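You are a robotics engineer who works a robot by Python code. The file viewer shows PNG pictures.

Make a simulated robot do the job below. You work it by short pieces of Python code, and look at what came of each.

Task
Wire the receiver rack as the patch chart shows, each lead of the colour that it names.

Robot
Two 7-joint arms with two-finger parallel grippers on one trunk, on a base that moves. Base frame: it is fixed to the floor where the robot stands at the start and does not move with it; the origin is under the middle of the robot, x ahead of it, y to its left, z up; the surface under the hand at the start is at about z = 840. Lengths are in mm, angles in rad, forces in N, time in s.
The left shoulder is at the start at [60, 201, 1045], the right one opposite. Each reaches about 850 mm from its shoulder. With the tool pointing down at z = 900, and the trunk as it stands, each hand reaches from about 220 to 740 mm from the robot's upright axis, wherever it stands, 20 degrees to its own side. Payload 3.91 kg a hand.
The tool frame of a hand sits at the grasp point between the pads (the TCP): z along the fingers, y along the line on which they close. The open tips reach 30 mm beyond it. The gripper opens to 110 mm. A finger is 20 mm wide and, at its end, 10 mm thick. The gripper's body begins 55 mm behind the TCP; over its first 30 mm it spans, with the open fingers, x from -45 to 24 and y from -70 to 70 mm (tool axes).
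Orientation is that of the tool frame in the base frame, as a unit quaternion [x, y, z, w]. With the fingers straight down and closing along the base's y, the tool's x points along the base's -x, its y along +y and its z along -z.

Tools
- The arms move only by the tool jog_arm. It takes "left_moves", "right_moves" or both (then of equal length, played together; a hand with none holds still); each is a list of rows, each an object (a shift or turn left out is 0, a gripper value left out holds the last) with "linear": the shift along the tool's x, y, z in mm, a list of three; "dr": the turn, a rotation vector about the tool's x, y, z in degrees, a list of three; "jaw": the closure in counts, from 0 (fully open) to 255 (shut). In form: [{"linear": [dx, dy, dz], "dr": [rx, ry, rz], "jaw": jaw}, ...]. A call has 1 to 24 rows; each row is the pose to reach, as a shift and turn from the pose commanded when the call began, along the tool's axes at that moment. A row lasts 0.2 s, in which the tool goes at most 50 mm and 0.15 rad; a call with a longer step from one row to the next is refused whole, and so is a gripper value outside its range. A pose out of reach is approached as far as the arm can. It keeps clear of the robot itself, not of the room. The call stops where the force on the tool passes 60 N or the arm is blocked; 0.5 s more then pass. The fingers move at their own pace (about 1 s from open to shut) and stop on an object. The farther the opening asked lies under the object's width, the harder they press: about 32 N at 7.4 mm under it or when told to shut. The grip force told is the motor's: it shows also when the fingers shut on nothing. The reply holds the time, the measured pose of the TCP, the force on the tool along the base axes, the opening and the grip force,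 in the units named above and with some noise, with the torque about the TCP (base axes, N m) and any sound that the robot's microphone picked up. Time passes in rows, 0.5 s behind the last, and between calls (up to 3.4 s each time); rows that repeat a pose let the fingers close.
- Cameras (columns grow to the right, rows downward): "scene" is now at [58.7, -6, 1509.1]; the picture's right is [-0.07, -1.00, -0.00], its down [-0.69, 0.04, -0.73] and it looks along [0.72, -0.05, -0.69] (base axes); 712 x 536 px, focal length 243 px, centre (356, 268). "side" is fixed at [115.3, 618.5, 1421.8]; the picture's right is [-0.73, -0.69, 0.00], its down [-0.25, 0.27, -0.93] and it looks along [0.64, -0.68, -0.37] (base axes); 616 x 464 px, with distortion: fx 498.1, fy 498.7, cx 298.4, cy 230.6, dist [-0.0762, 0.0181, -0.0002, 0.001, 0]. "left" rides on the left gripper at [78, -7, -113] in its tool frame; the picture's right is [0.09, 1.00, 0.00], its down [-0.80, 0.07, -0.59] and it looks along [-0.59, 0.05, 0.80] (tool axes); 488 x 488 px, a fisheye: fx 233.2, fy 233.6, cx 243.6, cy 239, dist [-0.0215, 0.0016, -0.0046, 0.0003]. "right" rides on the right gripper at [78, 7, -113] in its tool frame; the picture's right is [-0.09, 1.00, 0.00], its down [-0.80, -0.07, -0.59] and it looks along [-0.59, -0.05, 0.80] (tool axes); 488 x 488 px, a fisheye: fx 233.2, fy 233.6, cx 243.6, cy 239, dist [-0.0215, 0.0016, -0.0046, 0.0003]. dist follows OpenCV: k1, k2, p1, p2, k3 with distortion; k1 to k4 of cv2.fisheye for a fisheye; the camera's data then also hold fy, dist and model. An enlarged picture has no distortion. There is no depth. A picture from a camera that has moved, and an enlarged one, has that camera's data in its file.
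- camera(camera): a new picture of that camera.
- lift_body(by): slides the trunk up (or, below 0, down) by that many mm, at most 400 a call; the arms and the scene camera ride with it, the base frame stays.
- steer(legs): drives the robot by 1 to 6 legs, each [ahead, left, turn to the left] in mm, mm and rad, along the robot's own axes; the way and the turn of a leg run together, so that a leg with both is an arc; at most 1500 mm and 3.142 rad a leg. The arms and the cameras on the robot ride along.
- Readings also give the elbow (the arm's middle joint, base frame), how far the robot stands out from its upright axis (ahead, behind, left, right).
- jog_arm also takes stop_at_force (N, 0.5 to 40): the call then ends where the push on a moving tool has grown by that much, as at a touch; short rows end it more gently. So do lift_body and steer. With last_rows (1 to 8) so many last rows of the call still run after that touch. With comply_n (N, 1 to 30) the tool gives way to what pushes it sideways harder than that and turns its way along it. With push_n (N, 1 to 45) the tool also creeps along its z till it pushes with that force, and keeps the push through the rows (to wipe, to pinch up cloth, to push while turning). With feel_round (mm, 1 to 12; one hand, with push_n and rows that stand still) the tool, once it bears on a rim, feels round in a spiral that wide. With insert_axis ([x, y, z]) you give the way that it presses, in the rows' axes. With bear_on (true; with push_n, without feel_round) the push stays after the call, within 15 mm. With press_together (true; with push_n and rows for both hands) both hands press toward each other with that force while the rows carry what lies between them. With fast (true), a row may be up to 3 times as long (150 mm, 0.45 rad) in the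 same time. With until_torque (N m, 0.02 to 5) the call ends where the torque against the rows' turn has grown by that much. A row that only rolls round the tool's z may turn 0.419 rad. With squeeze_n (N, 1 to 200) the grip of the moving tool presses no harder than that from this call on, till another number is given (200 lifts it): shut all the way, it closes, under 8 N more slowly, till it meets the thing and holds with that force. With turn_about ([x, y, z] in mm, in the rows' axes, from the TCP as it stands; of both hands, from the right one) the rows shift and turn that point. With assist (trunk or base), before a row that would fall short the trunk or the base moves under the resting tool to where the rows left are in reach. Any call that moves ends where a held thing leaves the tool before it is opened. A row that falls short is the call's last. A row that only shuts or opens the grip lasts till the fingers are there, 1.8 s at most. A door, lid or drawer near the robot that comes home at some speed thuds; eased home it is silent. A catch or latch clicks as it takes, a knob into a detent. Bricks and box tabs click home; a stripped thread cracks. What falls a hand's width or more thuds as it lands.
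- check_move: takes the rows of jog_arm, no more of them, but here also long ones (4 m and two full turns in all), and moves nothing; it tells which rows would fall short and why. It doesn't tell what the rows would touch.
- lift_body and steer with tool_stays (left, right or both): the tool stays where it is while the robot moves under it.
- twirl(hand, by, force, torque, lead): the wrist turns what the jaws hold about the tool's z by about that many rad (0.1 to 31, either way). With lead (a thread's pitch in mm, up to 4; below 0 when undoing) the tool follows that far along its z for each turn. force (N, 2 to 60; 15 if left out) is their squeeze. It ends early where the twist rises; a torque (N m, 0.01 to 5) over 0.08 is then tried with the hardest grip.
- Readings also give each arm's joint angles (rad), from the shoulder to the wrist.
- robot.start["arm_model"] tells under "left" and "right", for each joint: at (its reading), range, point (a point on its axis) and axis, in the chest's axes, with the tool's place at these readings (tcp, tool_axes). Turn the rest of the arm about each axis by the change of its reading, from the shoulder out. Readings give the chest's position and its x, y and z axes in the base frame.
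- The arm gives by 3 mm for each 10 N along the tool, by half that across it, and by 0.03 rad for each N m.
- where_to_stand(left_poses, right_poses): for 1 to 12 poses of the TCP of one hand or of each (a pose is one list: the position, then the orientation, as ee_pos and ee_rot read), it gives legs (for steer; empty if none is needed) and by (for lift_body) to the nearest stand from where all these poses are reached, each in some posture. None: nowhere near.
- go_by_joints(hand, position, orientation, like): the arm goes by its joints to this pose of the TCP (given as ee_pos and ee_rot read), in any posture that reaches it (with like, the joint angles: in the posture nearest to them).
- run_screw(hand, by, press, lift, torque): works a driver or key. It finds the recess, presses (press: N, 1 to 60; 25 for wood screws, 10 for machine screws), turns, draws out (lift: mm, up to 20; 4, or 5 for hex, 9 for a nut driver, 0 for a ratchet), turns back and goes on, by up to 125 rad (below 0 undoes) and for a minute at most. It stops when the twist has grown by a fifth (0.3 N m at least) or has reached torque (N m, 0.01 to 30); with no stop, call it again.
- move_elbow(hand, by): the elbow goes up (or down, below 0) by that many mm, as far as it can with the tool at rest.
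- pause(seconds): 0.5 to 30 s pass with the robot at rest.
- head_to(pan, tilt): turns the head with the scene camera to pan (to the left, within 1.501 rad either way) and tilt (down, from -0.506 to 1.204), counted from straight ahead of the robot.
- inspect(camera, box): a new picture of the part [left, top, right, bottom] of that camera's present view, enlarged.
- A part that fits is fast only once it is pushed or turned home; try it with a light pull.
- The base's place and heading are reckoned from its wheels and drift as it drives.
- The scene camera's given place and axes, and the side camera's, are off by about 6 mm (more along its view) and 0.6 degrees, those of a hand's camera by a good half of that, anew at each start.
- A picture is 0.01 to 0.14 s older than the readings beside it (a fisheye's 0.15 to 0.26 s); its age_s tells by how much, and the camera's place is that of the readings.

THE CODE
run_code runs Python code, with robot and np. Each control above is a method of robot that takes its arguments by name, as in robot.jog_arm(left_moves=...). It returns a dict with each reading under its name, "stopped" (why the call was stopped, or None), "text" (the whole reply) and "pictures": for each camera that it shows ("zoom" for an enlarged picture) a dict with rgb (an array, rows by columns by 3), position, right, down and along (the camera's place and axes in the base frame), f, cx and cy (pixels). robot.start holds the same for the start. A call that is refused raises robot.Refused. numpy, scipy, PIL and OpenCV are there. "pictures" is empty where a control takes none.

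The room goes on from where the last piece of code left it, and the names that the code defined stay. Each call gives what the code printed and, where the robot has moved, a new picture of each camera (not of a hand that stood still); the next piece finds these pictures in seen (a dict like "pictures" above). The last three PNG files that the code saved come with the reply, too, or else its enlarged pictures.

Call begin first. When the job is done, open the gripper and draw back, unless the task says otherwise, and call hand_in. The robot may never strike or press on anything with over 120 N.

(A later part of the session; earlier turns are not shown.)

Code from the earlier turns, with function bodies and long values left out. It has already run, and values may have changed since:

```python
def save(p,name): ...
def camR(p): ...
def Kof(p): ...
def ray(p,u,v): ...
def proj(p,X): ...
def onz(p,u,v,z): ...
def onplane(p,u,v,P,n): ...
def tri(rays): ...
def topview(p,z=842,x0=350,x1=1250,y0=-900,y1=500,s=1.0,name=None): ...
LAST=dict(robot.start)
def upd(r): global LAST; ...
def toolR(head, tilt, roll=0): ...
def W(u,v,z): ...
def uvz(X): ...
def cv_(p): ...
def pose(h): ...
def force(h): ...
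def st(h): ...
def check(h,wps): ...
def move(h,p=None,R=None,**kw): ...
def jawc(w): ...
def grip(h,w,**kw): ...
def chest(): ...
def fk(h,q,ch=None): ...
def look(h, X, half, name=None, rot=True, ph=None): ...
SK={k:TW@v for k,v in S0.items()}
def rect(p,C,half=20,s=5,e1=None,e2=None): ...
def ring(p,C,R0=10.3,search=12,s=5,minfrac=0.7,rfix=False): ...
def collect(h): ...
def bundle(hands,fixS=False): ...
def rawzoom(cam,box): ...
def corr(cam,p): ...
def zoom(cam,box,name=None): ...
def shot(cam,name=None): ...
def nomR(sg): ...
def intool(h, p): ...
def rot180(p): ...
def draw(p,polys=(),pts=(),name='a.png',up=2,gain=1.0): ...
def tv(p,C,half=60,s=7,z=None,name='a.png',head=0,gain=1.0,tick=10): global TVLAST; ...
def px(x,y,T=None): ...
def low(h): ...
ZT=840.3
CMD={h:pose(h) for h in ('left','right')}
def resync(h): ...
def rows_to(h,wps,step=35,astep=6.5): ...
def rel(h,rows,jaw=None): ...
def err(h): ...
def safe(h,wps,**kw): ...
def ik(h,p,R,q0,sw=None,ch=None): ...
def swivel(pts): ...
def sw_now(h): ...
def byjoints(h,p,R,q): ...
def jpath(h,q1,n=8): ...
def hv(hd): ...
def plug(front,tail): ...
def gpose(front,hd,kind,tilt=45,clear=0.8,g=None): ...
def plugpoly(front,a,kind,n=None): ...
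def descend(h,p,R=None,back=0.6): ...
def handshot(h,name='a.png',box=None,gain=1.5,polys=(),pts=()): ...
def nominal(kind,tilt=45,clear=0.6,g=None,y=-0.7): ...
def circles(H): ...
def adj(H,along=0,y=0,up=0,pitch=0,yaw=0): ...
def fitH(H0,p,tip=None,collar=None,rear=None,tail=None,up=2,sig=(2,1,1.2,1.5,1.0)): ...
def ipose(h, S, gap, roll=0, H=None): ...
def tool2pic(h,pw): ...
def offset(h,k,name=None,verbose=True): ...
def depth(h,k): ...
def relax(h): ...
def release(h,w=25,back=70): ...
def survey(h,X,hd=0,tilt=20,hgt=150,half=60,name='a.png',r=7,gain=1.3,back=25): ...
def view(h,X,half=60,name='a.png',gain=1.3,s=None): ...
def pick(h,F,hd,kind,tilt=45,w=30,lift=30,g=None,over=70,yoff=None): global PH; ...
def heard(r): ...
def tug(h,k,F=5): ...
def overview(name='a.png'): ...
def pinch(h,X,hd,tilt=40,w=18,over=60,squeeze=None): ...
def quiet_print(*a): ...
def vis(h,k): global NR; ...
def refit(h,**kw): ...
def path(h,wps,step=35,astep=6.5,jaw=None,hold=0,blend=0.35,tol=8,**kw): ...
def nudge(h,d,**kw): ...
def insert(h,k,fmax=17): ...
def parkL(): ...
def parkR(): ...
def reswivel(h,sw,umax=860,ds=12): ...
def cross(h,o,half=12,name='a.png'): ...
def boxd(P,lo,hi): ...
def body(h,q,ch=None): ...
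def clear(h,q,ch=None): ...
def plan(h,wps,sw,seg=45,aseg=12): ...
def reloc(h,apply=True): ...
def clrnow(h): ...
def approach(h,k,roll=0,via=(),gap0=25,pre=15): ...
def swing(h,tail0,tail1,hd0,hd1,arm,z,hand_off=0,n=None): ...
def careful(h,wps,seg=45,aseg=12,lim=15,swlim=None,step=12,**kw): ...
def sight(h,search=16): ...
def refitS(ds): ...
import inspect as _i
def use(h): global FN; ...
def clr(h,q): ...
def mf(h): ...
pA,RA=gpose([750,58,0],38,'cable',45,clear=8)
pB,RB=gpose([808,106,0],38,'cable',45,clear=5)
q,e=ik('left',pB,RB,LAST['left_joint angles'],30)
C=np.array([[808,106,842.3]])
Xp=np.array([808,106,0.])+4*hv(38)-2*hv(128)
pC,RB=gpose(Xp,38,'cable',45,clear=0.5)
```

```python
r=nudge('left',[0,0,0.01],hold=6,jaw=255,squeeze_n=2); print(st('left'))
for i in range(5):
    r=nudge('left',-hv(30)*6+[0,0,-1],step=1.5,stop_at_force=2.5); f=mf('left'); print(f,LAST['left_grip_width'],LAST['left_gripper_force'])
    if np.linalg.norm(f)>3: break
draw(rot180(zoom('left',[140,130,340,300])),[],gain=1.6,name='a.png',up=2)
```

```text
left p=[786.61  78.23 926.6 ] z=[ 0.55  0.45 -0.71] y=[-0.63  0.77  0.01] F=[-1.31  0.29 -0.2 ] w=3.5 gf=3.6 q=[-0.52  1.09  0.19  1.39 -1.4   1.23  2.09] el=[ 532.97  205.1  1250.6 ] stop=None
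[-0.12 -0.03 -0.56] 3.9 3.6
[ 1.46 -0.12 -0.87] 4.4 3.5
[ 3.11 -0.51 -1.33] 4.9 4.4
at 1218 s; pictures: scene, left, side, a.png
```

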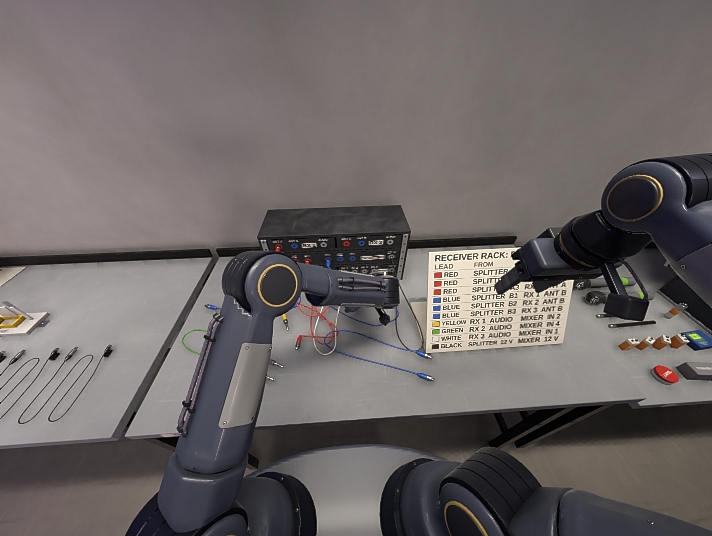

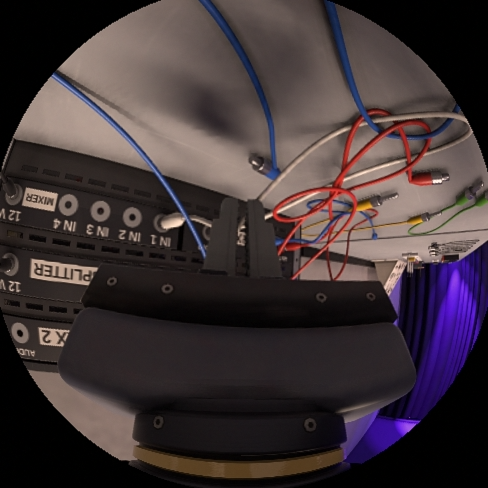

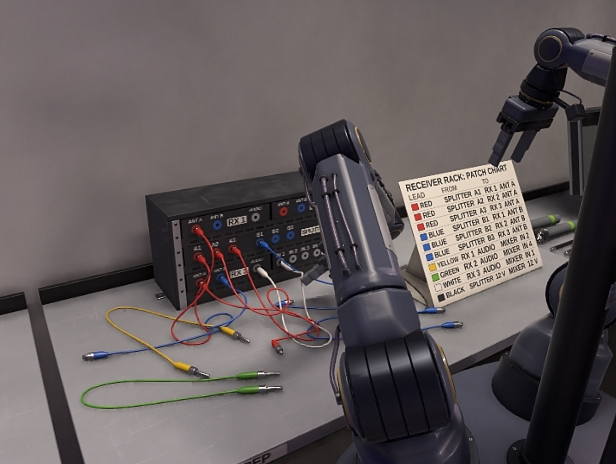

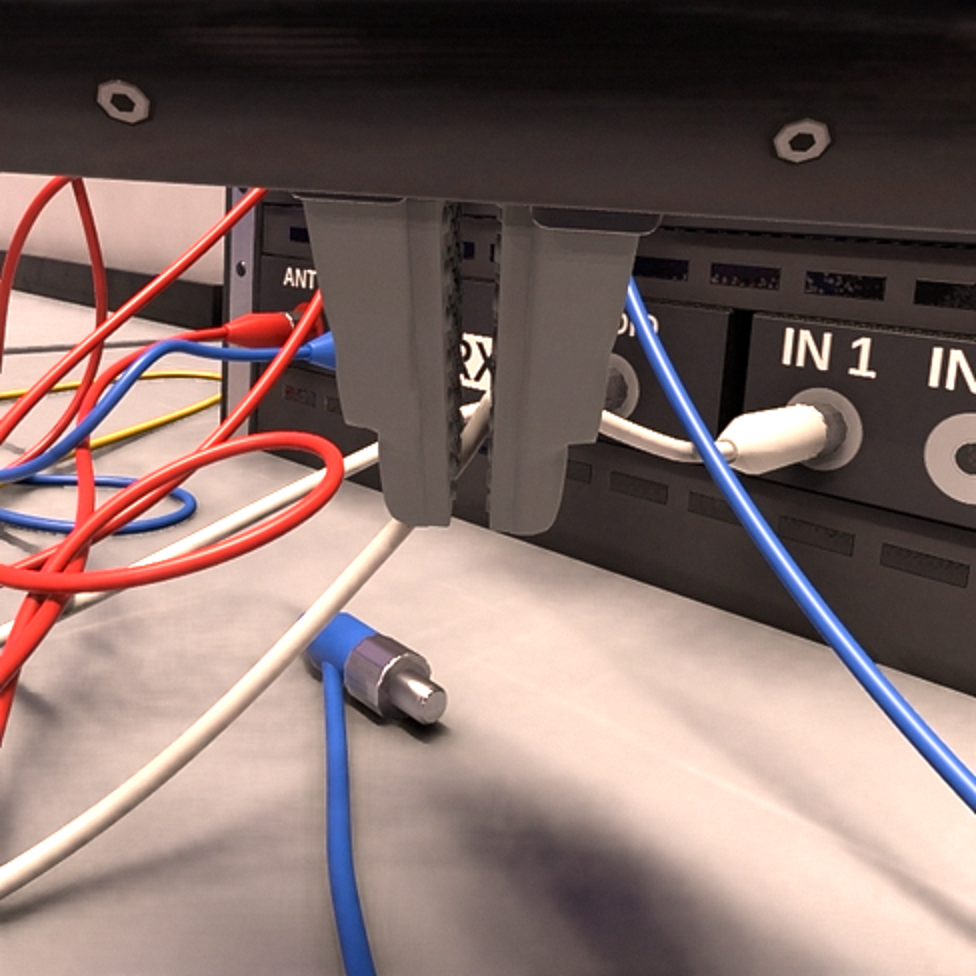

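```python
nudge('left',hv(30)*12+[0,0,-6],step=2)
nudge('left',[0,0,0.01],hold=4,jaw=jawc(30),squeeze_n=200)
nudge('left',-hv(38)*35+[0,0,15],step=5,stop_at_force=3)
r=safe('left',[(np.array([735,55,965.]),toolR(5,35))],step=15,astep=4,jaw=jawc(70),hold=6)
print(st('left'),sw_now('left'),clrnow('left'))
view('left',np.array([785,65,846.]),90)
draw(look('left',SK['I1']+[-15,0,0],30),[],gain=1.6,name='b.png',up=1)
```

```text
left p=[734.98  53.06 966.3 ] z=[ 0.57  0.06 -0.82] y=[-0.1  1.   0. ] F=[-0.22  0.05 -0.7 ] w=69.3 gf=0.0 q=[-0.39  0.82  0.37  1.7  -1.4   0.92  1.66] el=[ 502.65  280.19 1301.1 ] stop=None 31.310321756716256 chart 119(6) rack 169(5)
at 1227 s; pictures: scene, left, side, a.png, b.png
```

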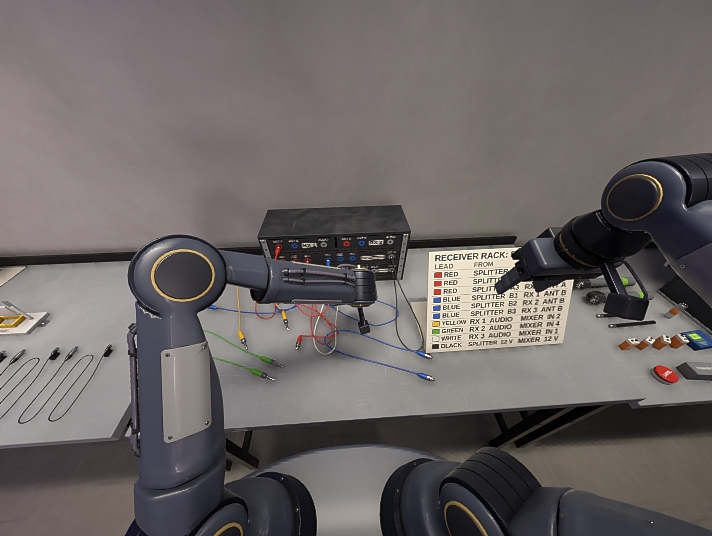

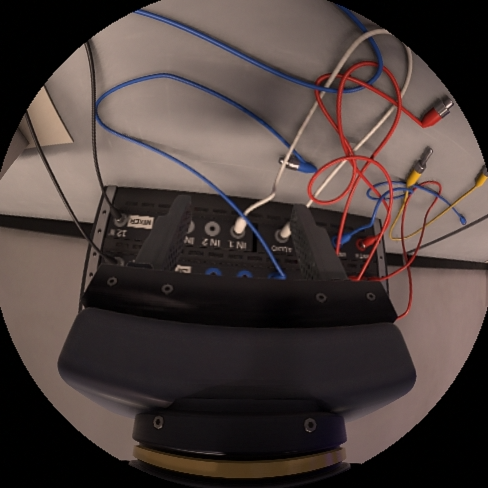

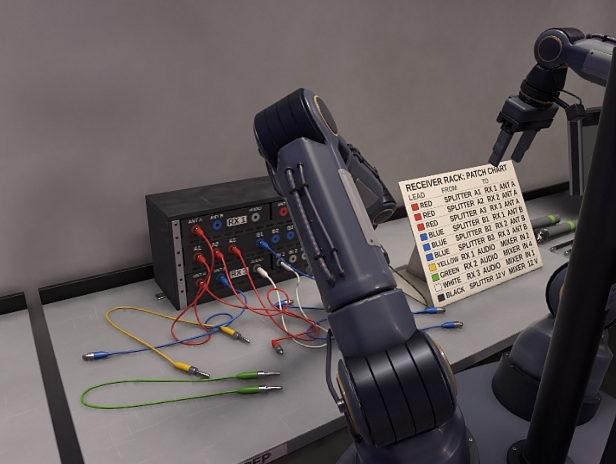

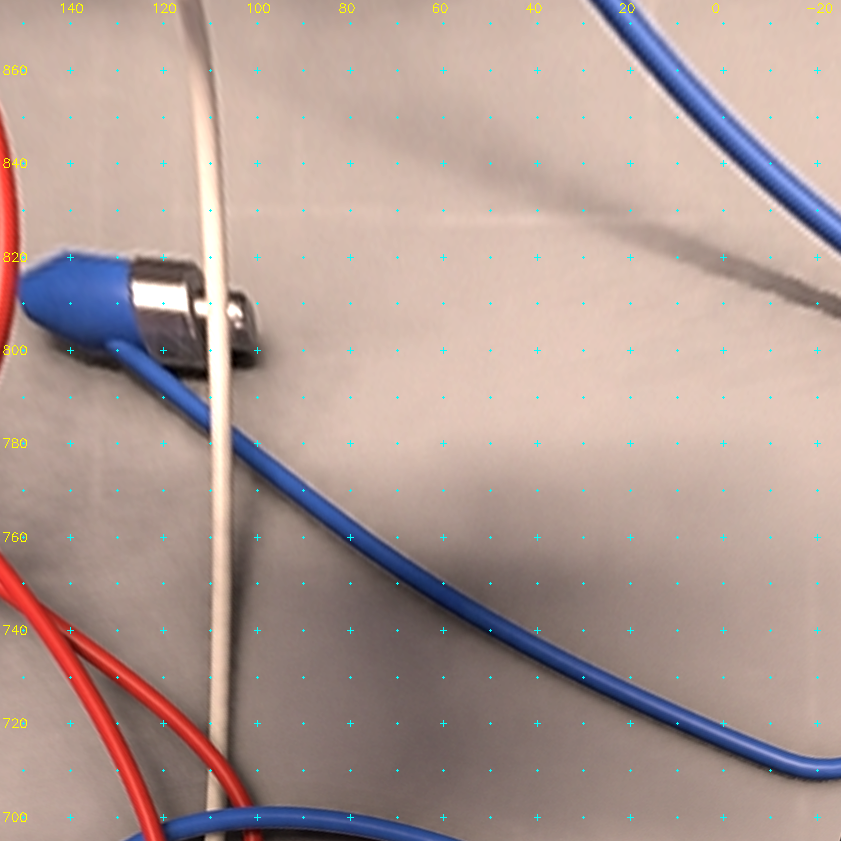

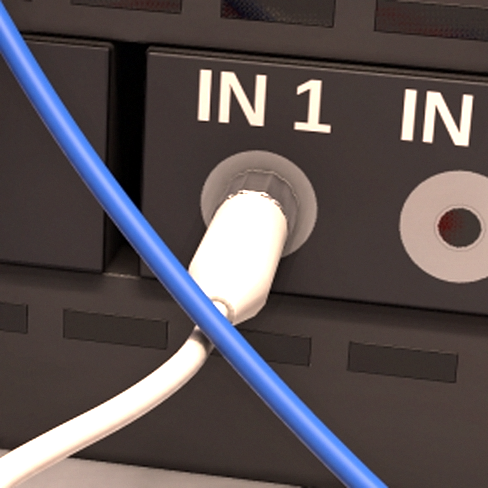

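```python
r=safe('left',[(np.array([690,0,985.]),toolR(0,20))],step=15,astep=4,hold=3)
view('left',np.array([690,-20,843.]),120)
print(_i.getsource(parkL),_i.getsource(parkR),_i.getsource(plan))
print(st('right'),sw_now('right'))
```

```text
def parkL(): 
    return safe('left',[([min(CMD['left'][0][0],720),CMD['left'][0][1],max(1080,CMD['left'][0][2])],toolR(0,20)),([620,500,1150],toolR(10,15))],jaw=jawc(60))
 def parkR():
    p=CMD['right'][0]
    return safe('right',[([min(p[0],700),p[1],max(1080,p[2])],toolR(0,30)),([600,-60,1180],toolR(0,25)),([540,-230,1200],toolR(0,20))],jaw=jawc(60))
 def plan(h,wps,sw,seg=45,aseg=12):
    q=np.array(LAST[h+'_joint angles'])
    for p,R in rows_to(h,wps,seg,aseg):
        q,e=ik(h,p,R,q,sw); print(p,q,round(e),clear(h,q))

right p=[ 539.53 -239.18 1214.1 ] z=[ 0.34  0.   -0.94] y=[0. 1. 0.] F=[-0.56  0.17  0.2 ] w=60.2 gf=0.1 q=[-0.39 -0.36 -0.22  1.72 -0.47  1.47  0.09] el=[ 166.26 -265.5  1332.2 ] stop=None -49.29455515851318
at 1229 s; pictures: scene, left, side, a.png
```

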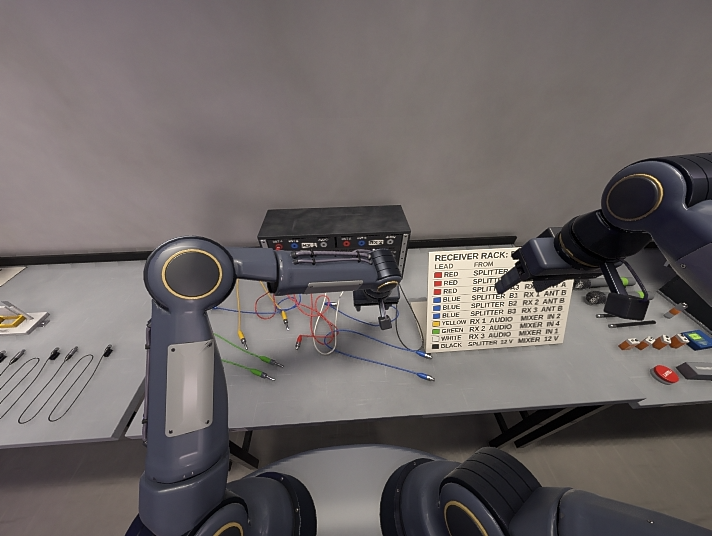

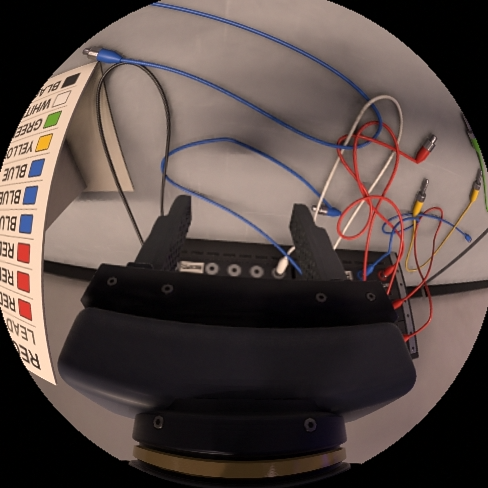

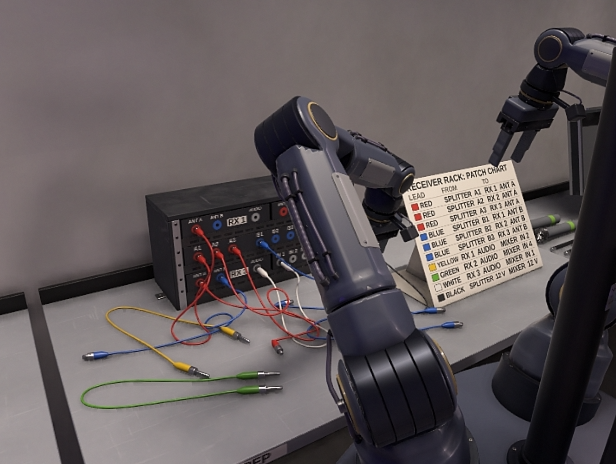

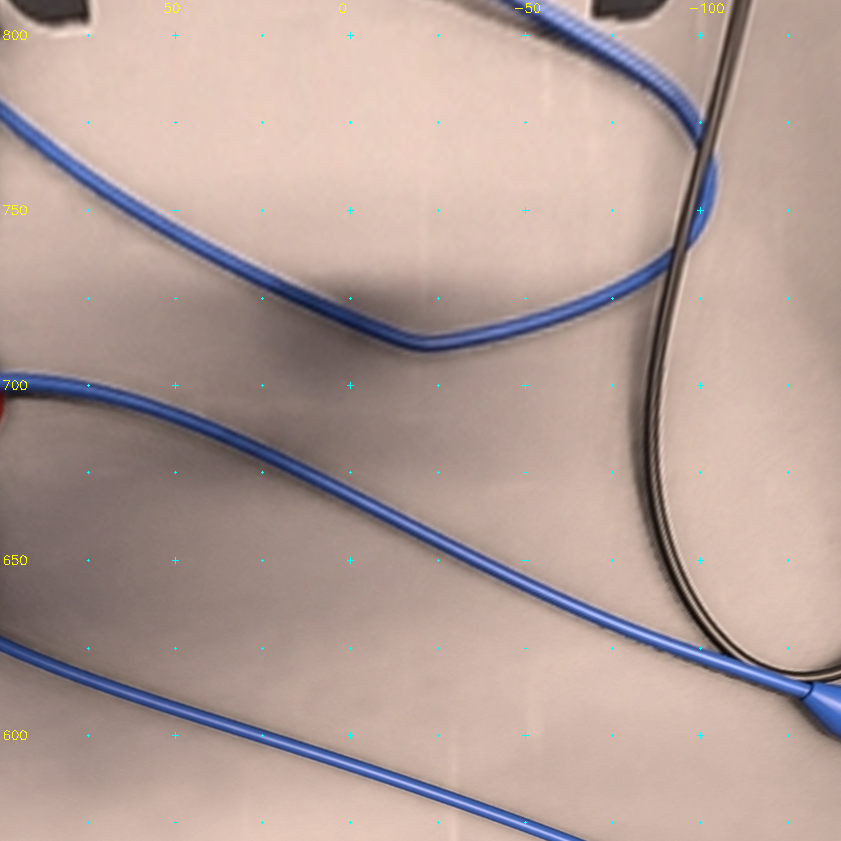

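```python
ok=pinch('left',[751,64],55,tilt=35,w=16,over=60)
if ok and 1.5<LAST['left_grip_width']<6:
    nudge('left',[0,0,3],step=3)
    p1,R1=gpose([722,15,0],45,'cable',35,clear=4); p2,R2=gpose([715,-10,0],15,'cable',35,clear=3); p3,R3=gpose([755,-5,0],10,'cable',35,clear=2)
    r=safe('left',[(p1,R1),(p2,R2),(p3,R3)],step=6,astep=2,stop_at_force=3,hold=1)
    print(st('left'),clrnow('left'))
    if not r['stopped']:
        grip('left',14); upd(robot.pause(seconds=1.5)); nudge('left',[-15,0,35],step=4)
        r=safe('left',[(np.array([760,25,945.]),toolR(0,38))],step=12,astep=4,jaw=jawc(70),hold=8)
        view('left',np.array([825,35,845.]),85)
```

```text
STOPPED stopped in row 10 (left hand): the force on the tool changed by as much as 
touch 839.9
width 2.2
left p=[747.18  -7.28 872.7 ] z=[ 0.56  0.1  -0.82] y=[-0.17  0.98  0.  ] F=[-0.46  0.19  0.6 ] w=2.2 gf=32.1 q=[-0.54  1.13  0.23  1.5  -1.45  0.89  1.87] el=[ 533.45  191.61 1241.5 ] stop=None chart 52(6) rack 152(5)
at 1253 s; pictures: scene, left, side, a.png
```

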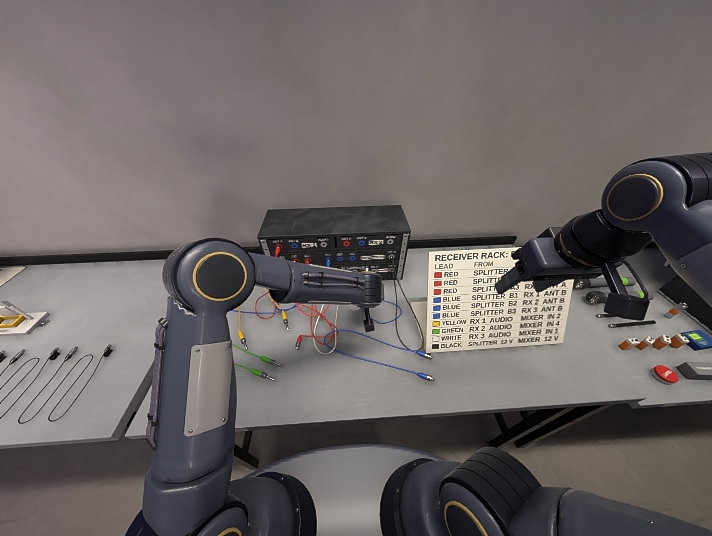

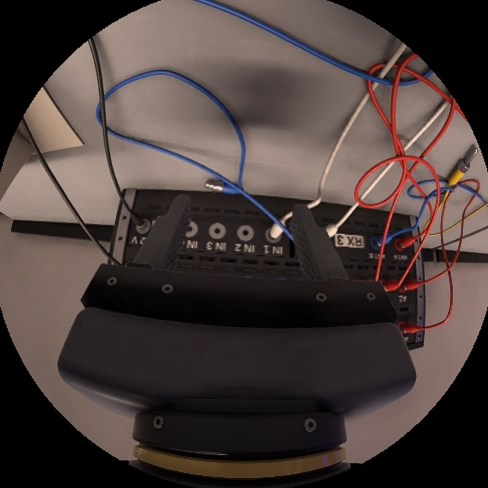

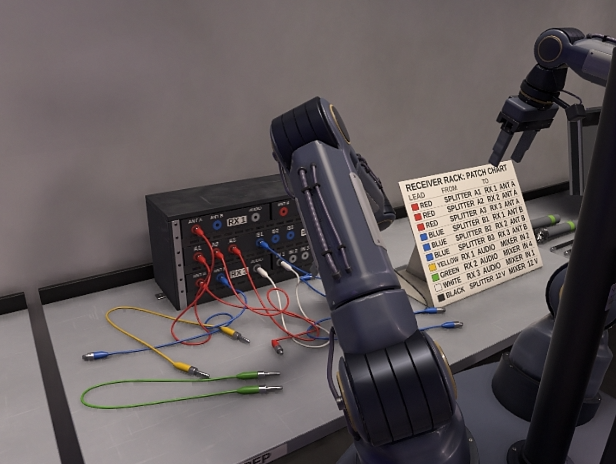

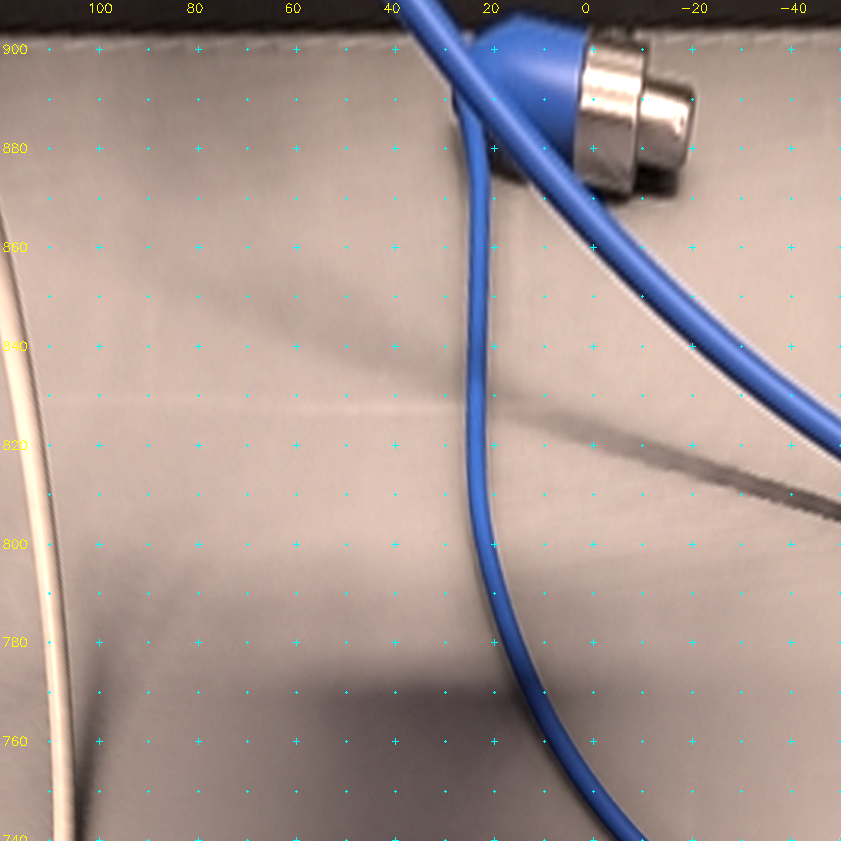

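```python
pA,RA=gpose([790,24,0],0,'cable',45,clear=10); pB,RB=gpose([862,27,0],-4,'cable',45,clear=7)
r=safe('left',[(pA+[-10,0,35],RA),(pA,RA),(pB,RB)],step=8,astep=3,jaw=jawc(24),stop_at_force=3,hold=4)
print(st('left'),sw_now('left'),clrnow('left'),low('left'))
C=np.array([[862,27,842.3]])
draw(look('left',np.array([875,27,845.]),45),[C+np.outer([-15,40],hv(-4))]+[C+k*hv(-4)+np.outer([-10,10],hv(86)) for k in (0,20,40)],gain=1.5,name='a.png',up=2)
```

```text
left p=[847.35  28.69 874.2 ] z=[ 0.7  -0.04 -0.71] y=[0.07 1.   0.  ] F=[0.  0.  0.4] w=23.6 gf=0.0 q=[-0.4   1.14  0.14  1.4  -1.74  0.61  1.74] el=[ 556.13  226.25 1223.5 ] stop=None 24.8938366518816 chart 127(3) rack 69(5) 845.7578591006609
at 1261 s; pictures: scene, left, side, a.png
```

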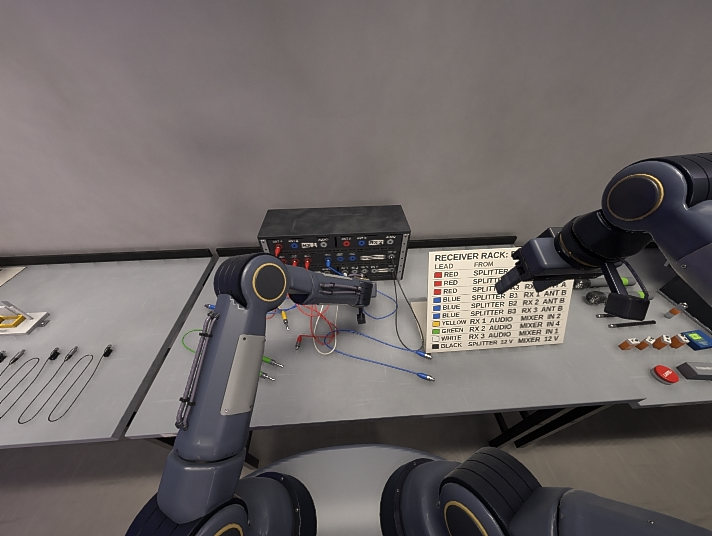

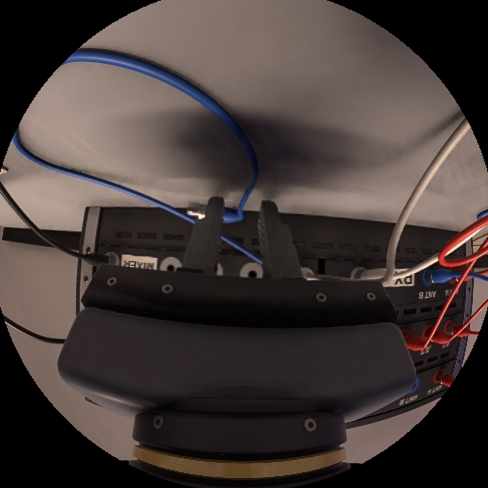

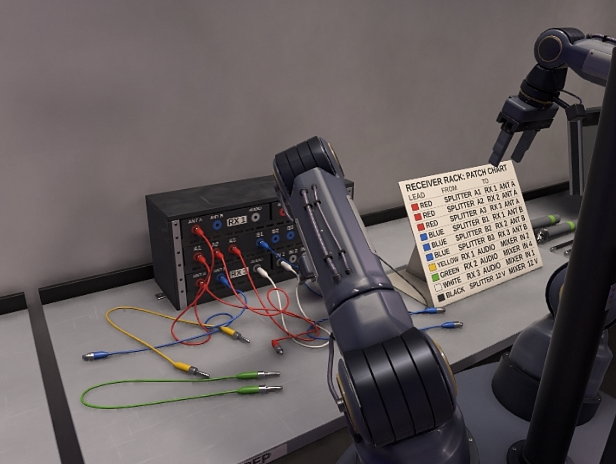

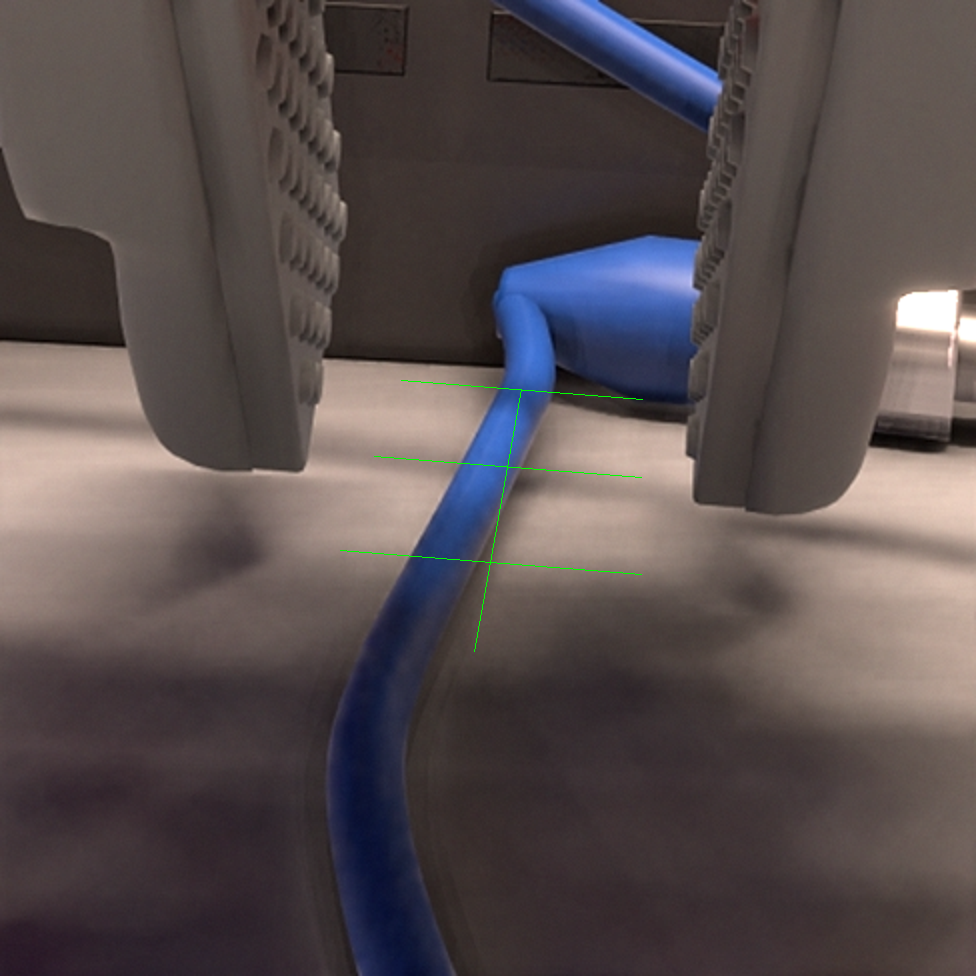

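```python
pB,RB=gpose([882,26.5,0],-4,'cable',45,clear=6); pC,_=gpose([882,26.5,0],-4,'cable',45,clear=0.5)
r=safe('left',[(pB,RB)],step=3,astep=2,stop_at_force=3,jaw=jawc(18),hold=1)
descend('left',pC,RB,back=0.3); grip('left',0); print('width',LAST['left_grip_width'])
if 1.5<LAST['left_grip_width']<6:
    nudge('left',[0,0,3],step=3)
    pD,RD=gpose([790,20,0],10,'cable',45,clear=4)
    r=safe('left',[(pD,RD)],step=6,astep=2,stop_at_force=3)
    if not r['stopped']:
        r=safe('left',[(pD+[0,0,25],RD),(pD+[10,2,56],RD)],step=5,stop_at_force=3,hold=6)
    print(st('left'),low('left'),clrnow('left'))
    draw(look('left',np.array([815,22,875.]),50),[],gain=1.5,name='b.png',up=1)
```

```text
STOPPED stopped in row 11 (left hand): the force on the tool changed by as much as 
touch 840.7
width 2.5
left p=[785.28  20.49 927.5 ] z=[ 0.7   0.12 -0.7 ] y=[-0.17  0.99 -0.01] F=[-0.75 -0.29  0.1 ] w=2.5 gf=32.2 q=[-0.55  1.02  0.16  1.54 -1.59  0.88  1.92] el=[ 519.75  206.85 1268.9 ] stop=None 899.2458399479037 chart 79(6) rack 126(5)
at 1276 s; pictures: scene, left, side, b.png
```

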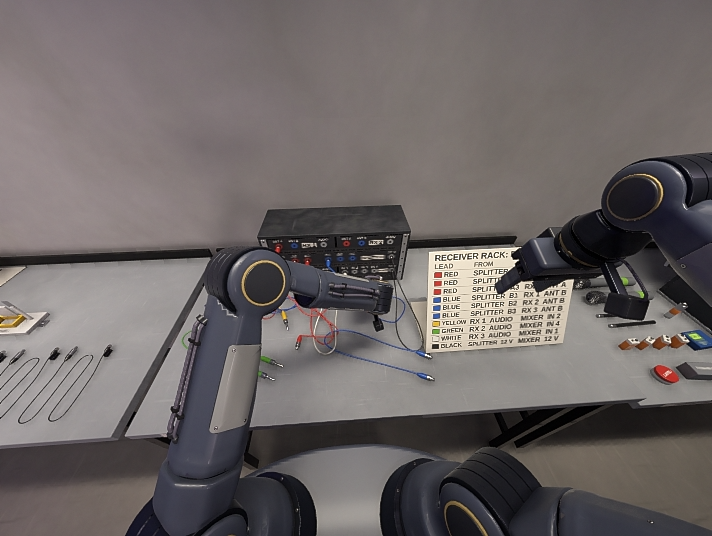

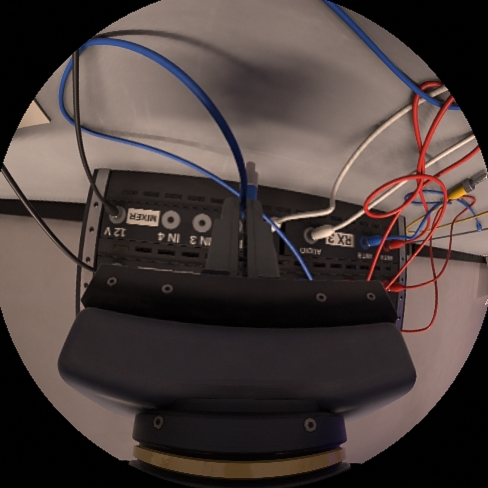

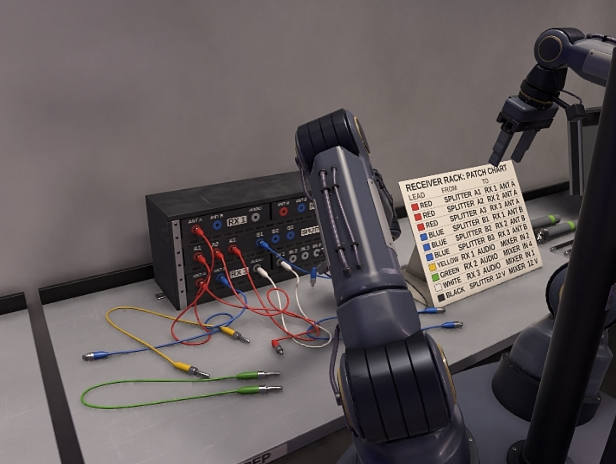

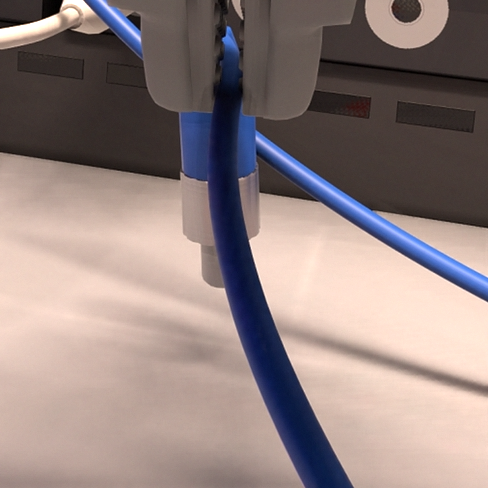

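```python
HD=20; c0=np.array([800,22,0.])
W=[gpose(c0+hv(HD)*d,HD,'cable',45,clear=hh) for d,hh in [(20,59),(17,48),(0,42),(-18,31),(-31,16),(-38,2.5)]]
r=safe('left',W[:1],step=4,astep=2,stop_at_force=3,hold=5)
r=safe('left',W[1:],step=4,astep=2,stop_at_force=3,hold=1)
print(st('left'),low('left'))
draw(look('left',c0+hv(HD)*-5+[0,0,848],40),[],gain=1.5,name='a.png',up=1)
nudge('left',[0,0,ZT+1.2-low('left')],step=1,hold=1); print(low('left'))
nudge('left',hv(HD)*0.1,jaw=jawc(9),hold=2)
nudge('left',hv(HD)*12,step=4,hold=1)
print(st('left'),low('left'))
draw(look('left',c0+hv(HD)*-5+[0,0,848],40),[],gain=1.5,name='b.png',up=2)
```

```text
left p=[750.62   4.92 871.3 ] z=[ 0.67  0.24 -0.71] y=[-0.34  0.94 -0.  ] F=[-0.68 -0.17  0.5 ] w=2.5 gf=31.8 q=[-0.64  1.18  0.14  1.5  -1.55  1.01  2.15] el=[ 524.16  159.5  1238.9 ] stop=None 843.0066892925335
841.4066892925335
left p=[764.18   9.64 869.9 ] z=[ 0.66  0.24 -0.71] y=[-0.34  0.94 -0.  ] F=[ 0.51 -0.39 -0.3 ] w=9.5 gf=0.0 q=[-0.61  1.18  0.13  1.48 -1.55  0.99  2.13] el=[ 528.43  165.52 1235.7 ] stop=None 841.5320059993852
at 1289 s; pictures: scene, left, side, a.png, b.png
```

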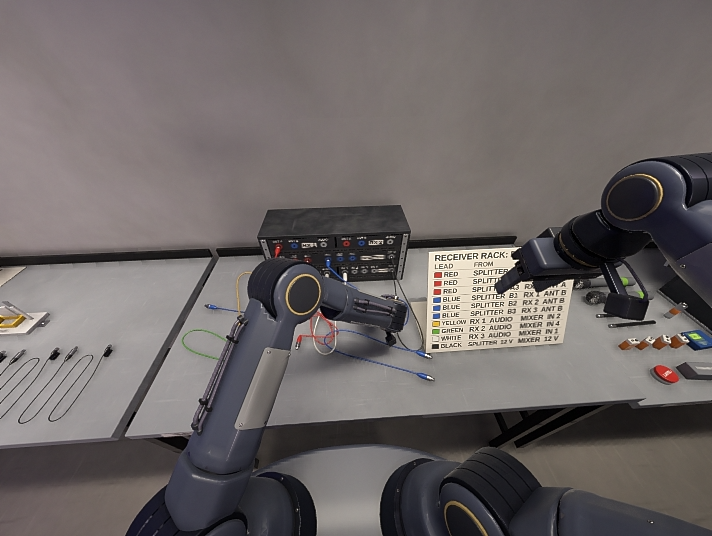

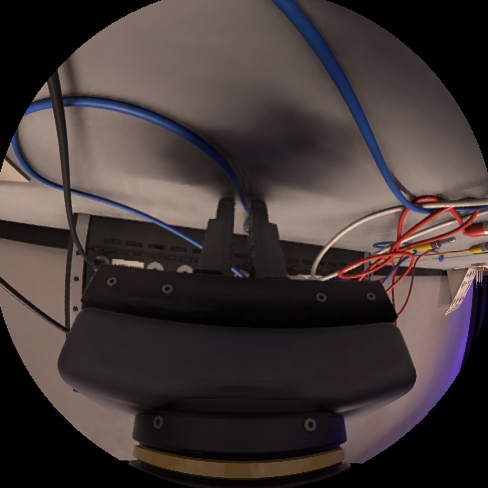

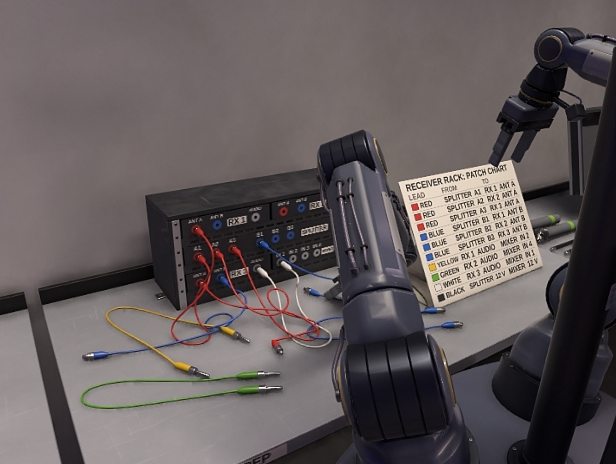

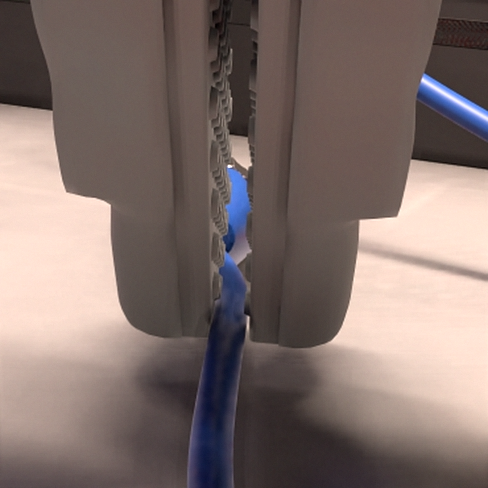

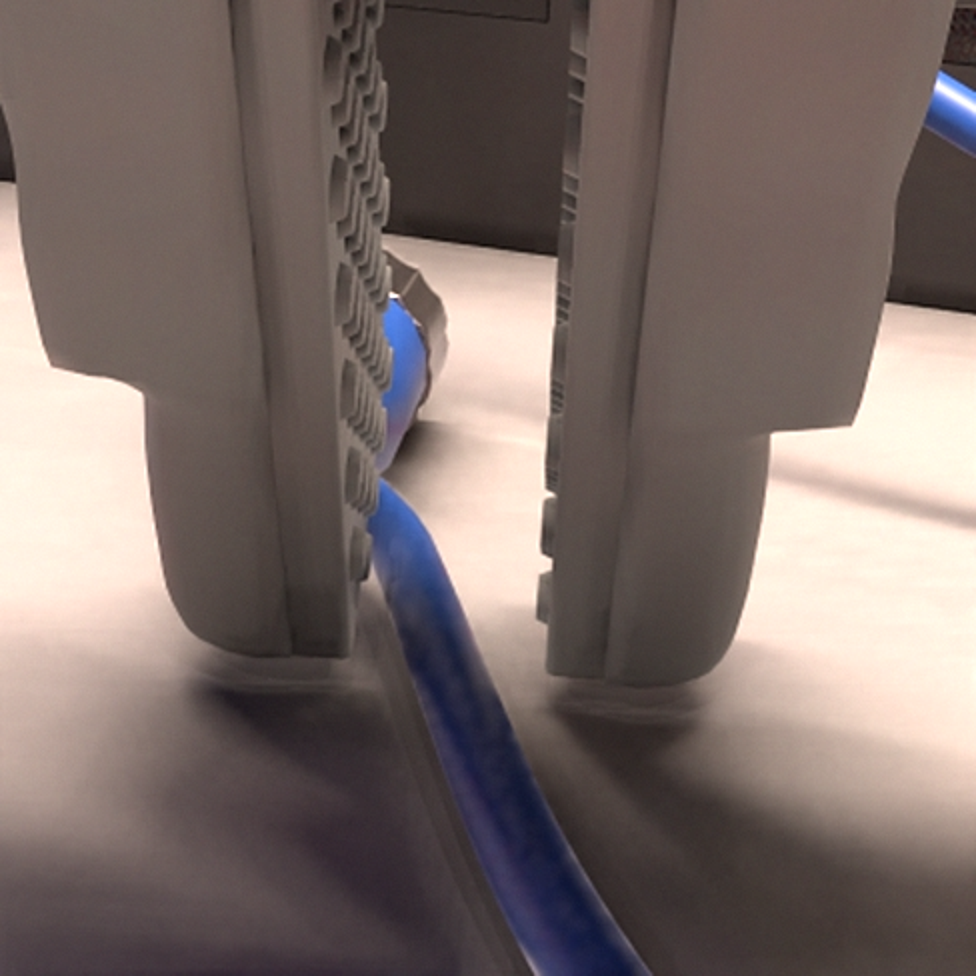

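```python
Xc=np.array([805,30,847.])
ps=look('side',Xc,50); tv(ps,Xc,half=50,s=8.4,gain=1.3,name='a.png',tick=10)
p,R=CMD['left']; print(p+R@np.array([10,0,30.]))
T=lambda v:p+R@np.array(v,float)
draw(ps,[np.array([T([10,y,30]),T([-10,y,30]),T([-10,y,0]),T([10,y,0]),T([10,y,30])]) for y in (14.7,4.7)],gain=1.4,name='b.png',up=1)
```

```text
[775.53  13.38 841.37]
at 1289 s; pictures: a.png, b.png
```

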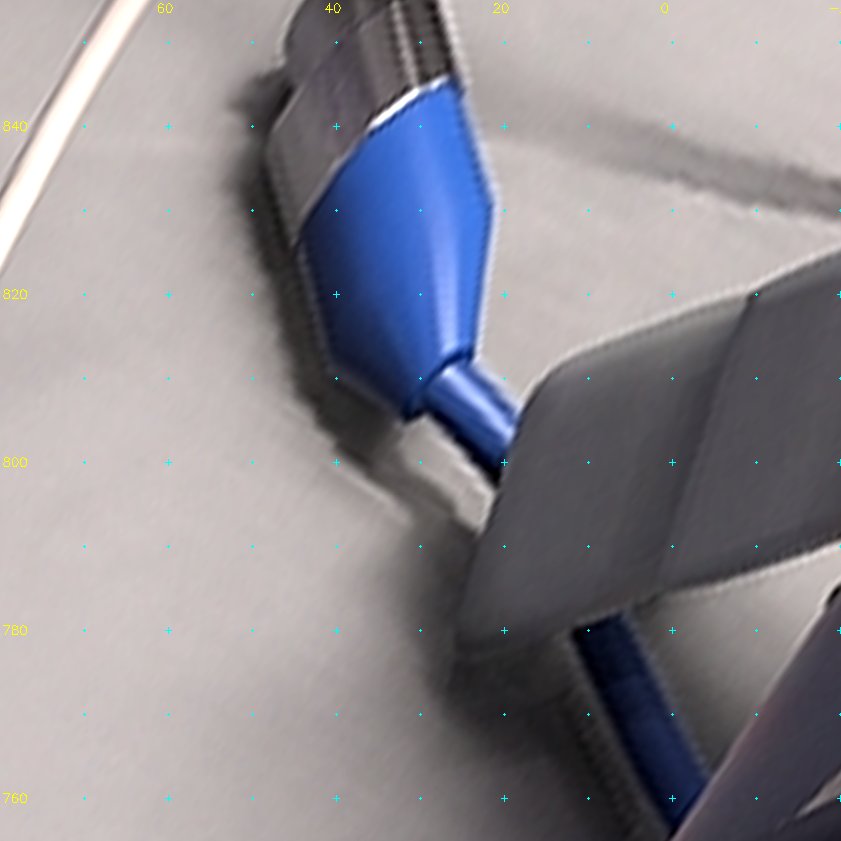

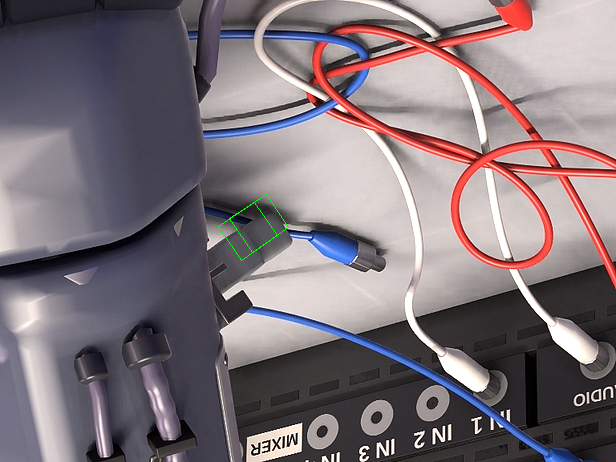

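```python
def cagepose(Lin,hd,w,clear=1.2):
    # Lin: place of the left finger's inner corner
    c=np.array([Lin[0],Lin[1],0.])-hv(hd+90)*w/2
    p,R=gpose(c,hd,'cable',45,clear=clear); p=p+(c-(p+R@np.array([10,0,30.])))*[1,1,0]; return p,R
L0=np.array([775.5,13.4,0])+hv(110)*4.7
p1,R1=cagepose(L0+hv(20)*10,15,10); p2,R2=cagepose(L0+hv(20)*10+hv(12)*10,12,10)
r=safe('left',[(p1,R1),(p2,R2)],step=2,astep=1,stop_at_force=3,hold=1)
print(st('left'),low('left'))
Xc=np.array([820,30,847.])
draw(look('left',Xc,40),[],gain=1.6,name='b.png',up=2)
ps=look('side',Xc,50); draw(ps,[],gain=1.4,name='a.png',up=1)
```

```text
left p=[780.38  16.58 868.1 ] z=[ 0.69  0.14 -0.71] y=[-0.2   0.98 -0.  ] F=[-0.78  0.22 -0.1 ] w=9.5 gf=0.1 q=[-0.57  1.15  0.11  1.51 -1.65  0.87  2.06] el=[ 534.74  179.88 1237.2 ] stop=None 839.746366166121
at 1292 s; pictures: scene, left, side, b.png, a.png
```

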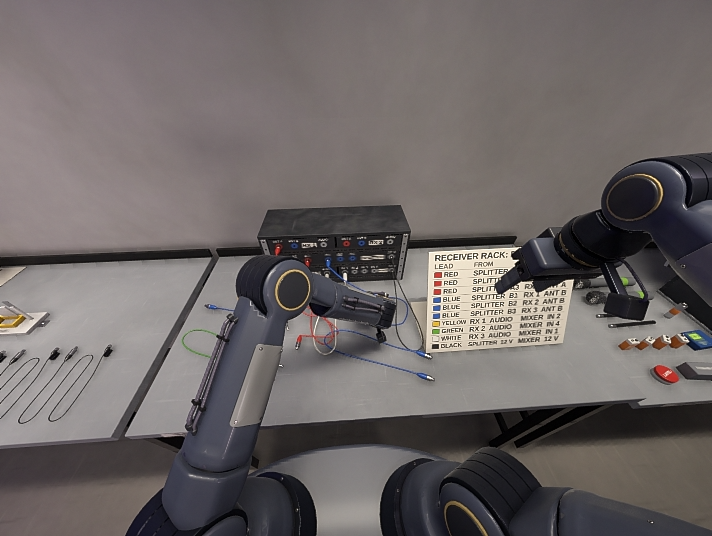

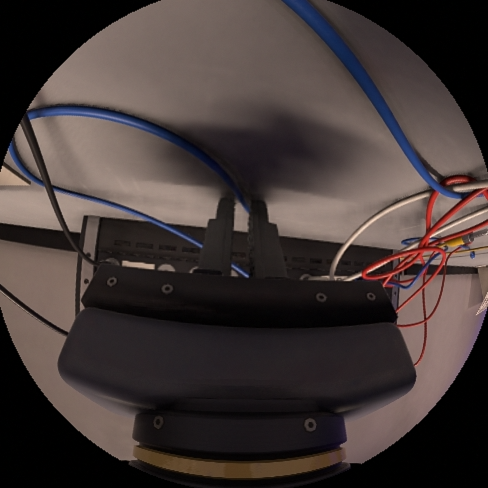

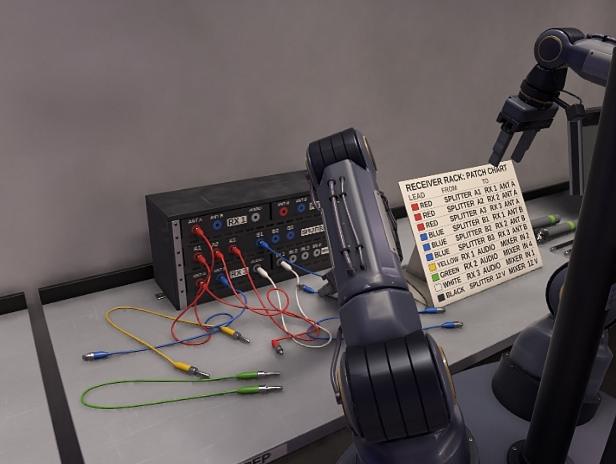

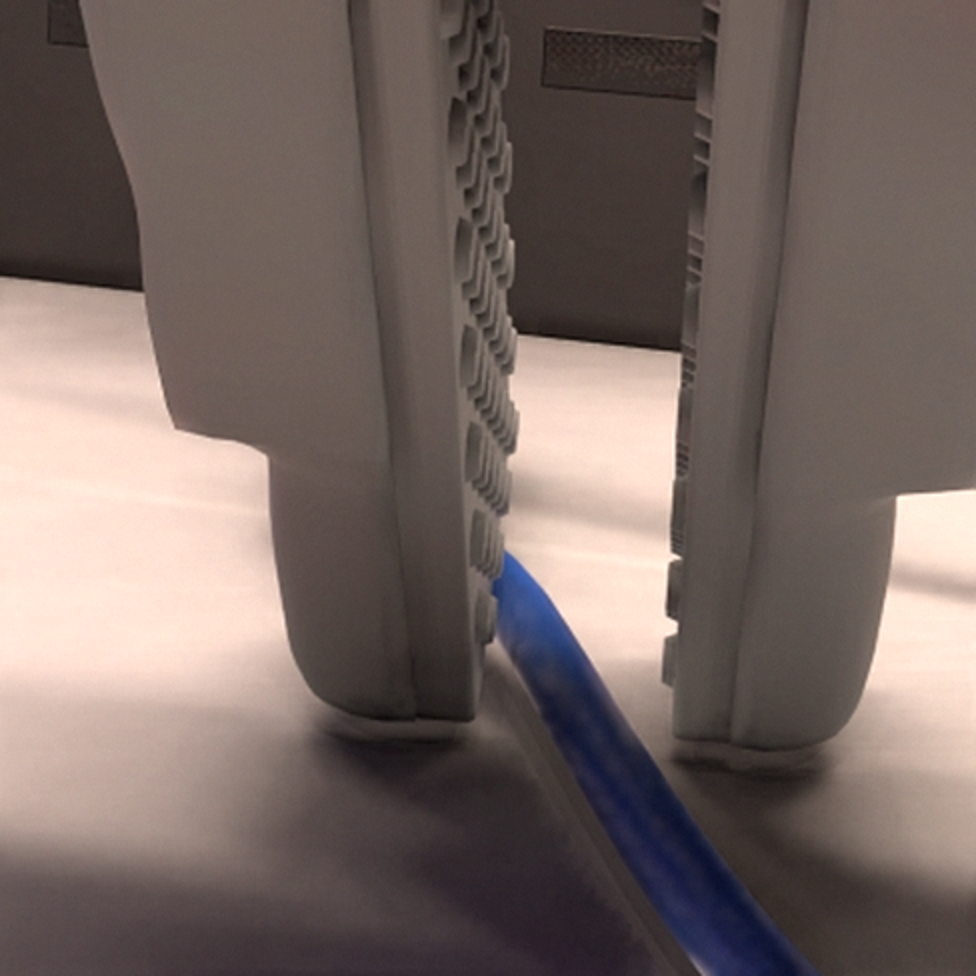

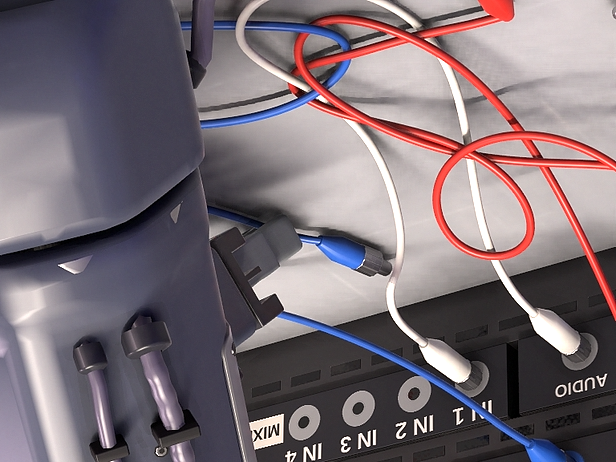

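```python
grip('left',0); print(LAST['left_grip_width'])
nudge('left',[0,0,2.5],step=2)
p1,R1=gpose([795,-5,0],8,'cable',45,clear=3); p2,R2=gpose([824,-2,0],5,'cable',45,clear=2)
r=safe('left',[(p1,R1),(p2,R2)],step=4,astep=1,stop_at_force=2.5,hold=2)
print(st('left'),low('left'),clrnow('left'))
Xc=np.array([870,10,847.])
draw(look('left',Xc,40),[],gain=1.6,name='b.png',up=1)
ps=look('side',Xc,60); draw(ps,[],gain=1.4,name='a.png',up=1); tv(ps,Xc,half=60,s=7,gain=1.3,name='c.png',tick=10)
```

```text
2.5
left p=[810.46  -3.94 869.8 ] z=[ 0.71  0.06 -0.71] y=[-0.09  1.   -0.  ] F=[-0.07 -0.53 -0.5 ] w=2.5 gf=31.9 q=[-0.53  1.19  0.13  1.41 -1.67  0.79  1.92] el=[ 547.74  184.36 1226.  ] stop=None 841.5059186115918 chart 80(3) rack 106(5)
at 1297 s; pictures: scene, left, side, b.png, a.png, c.png
```

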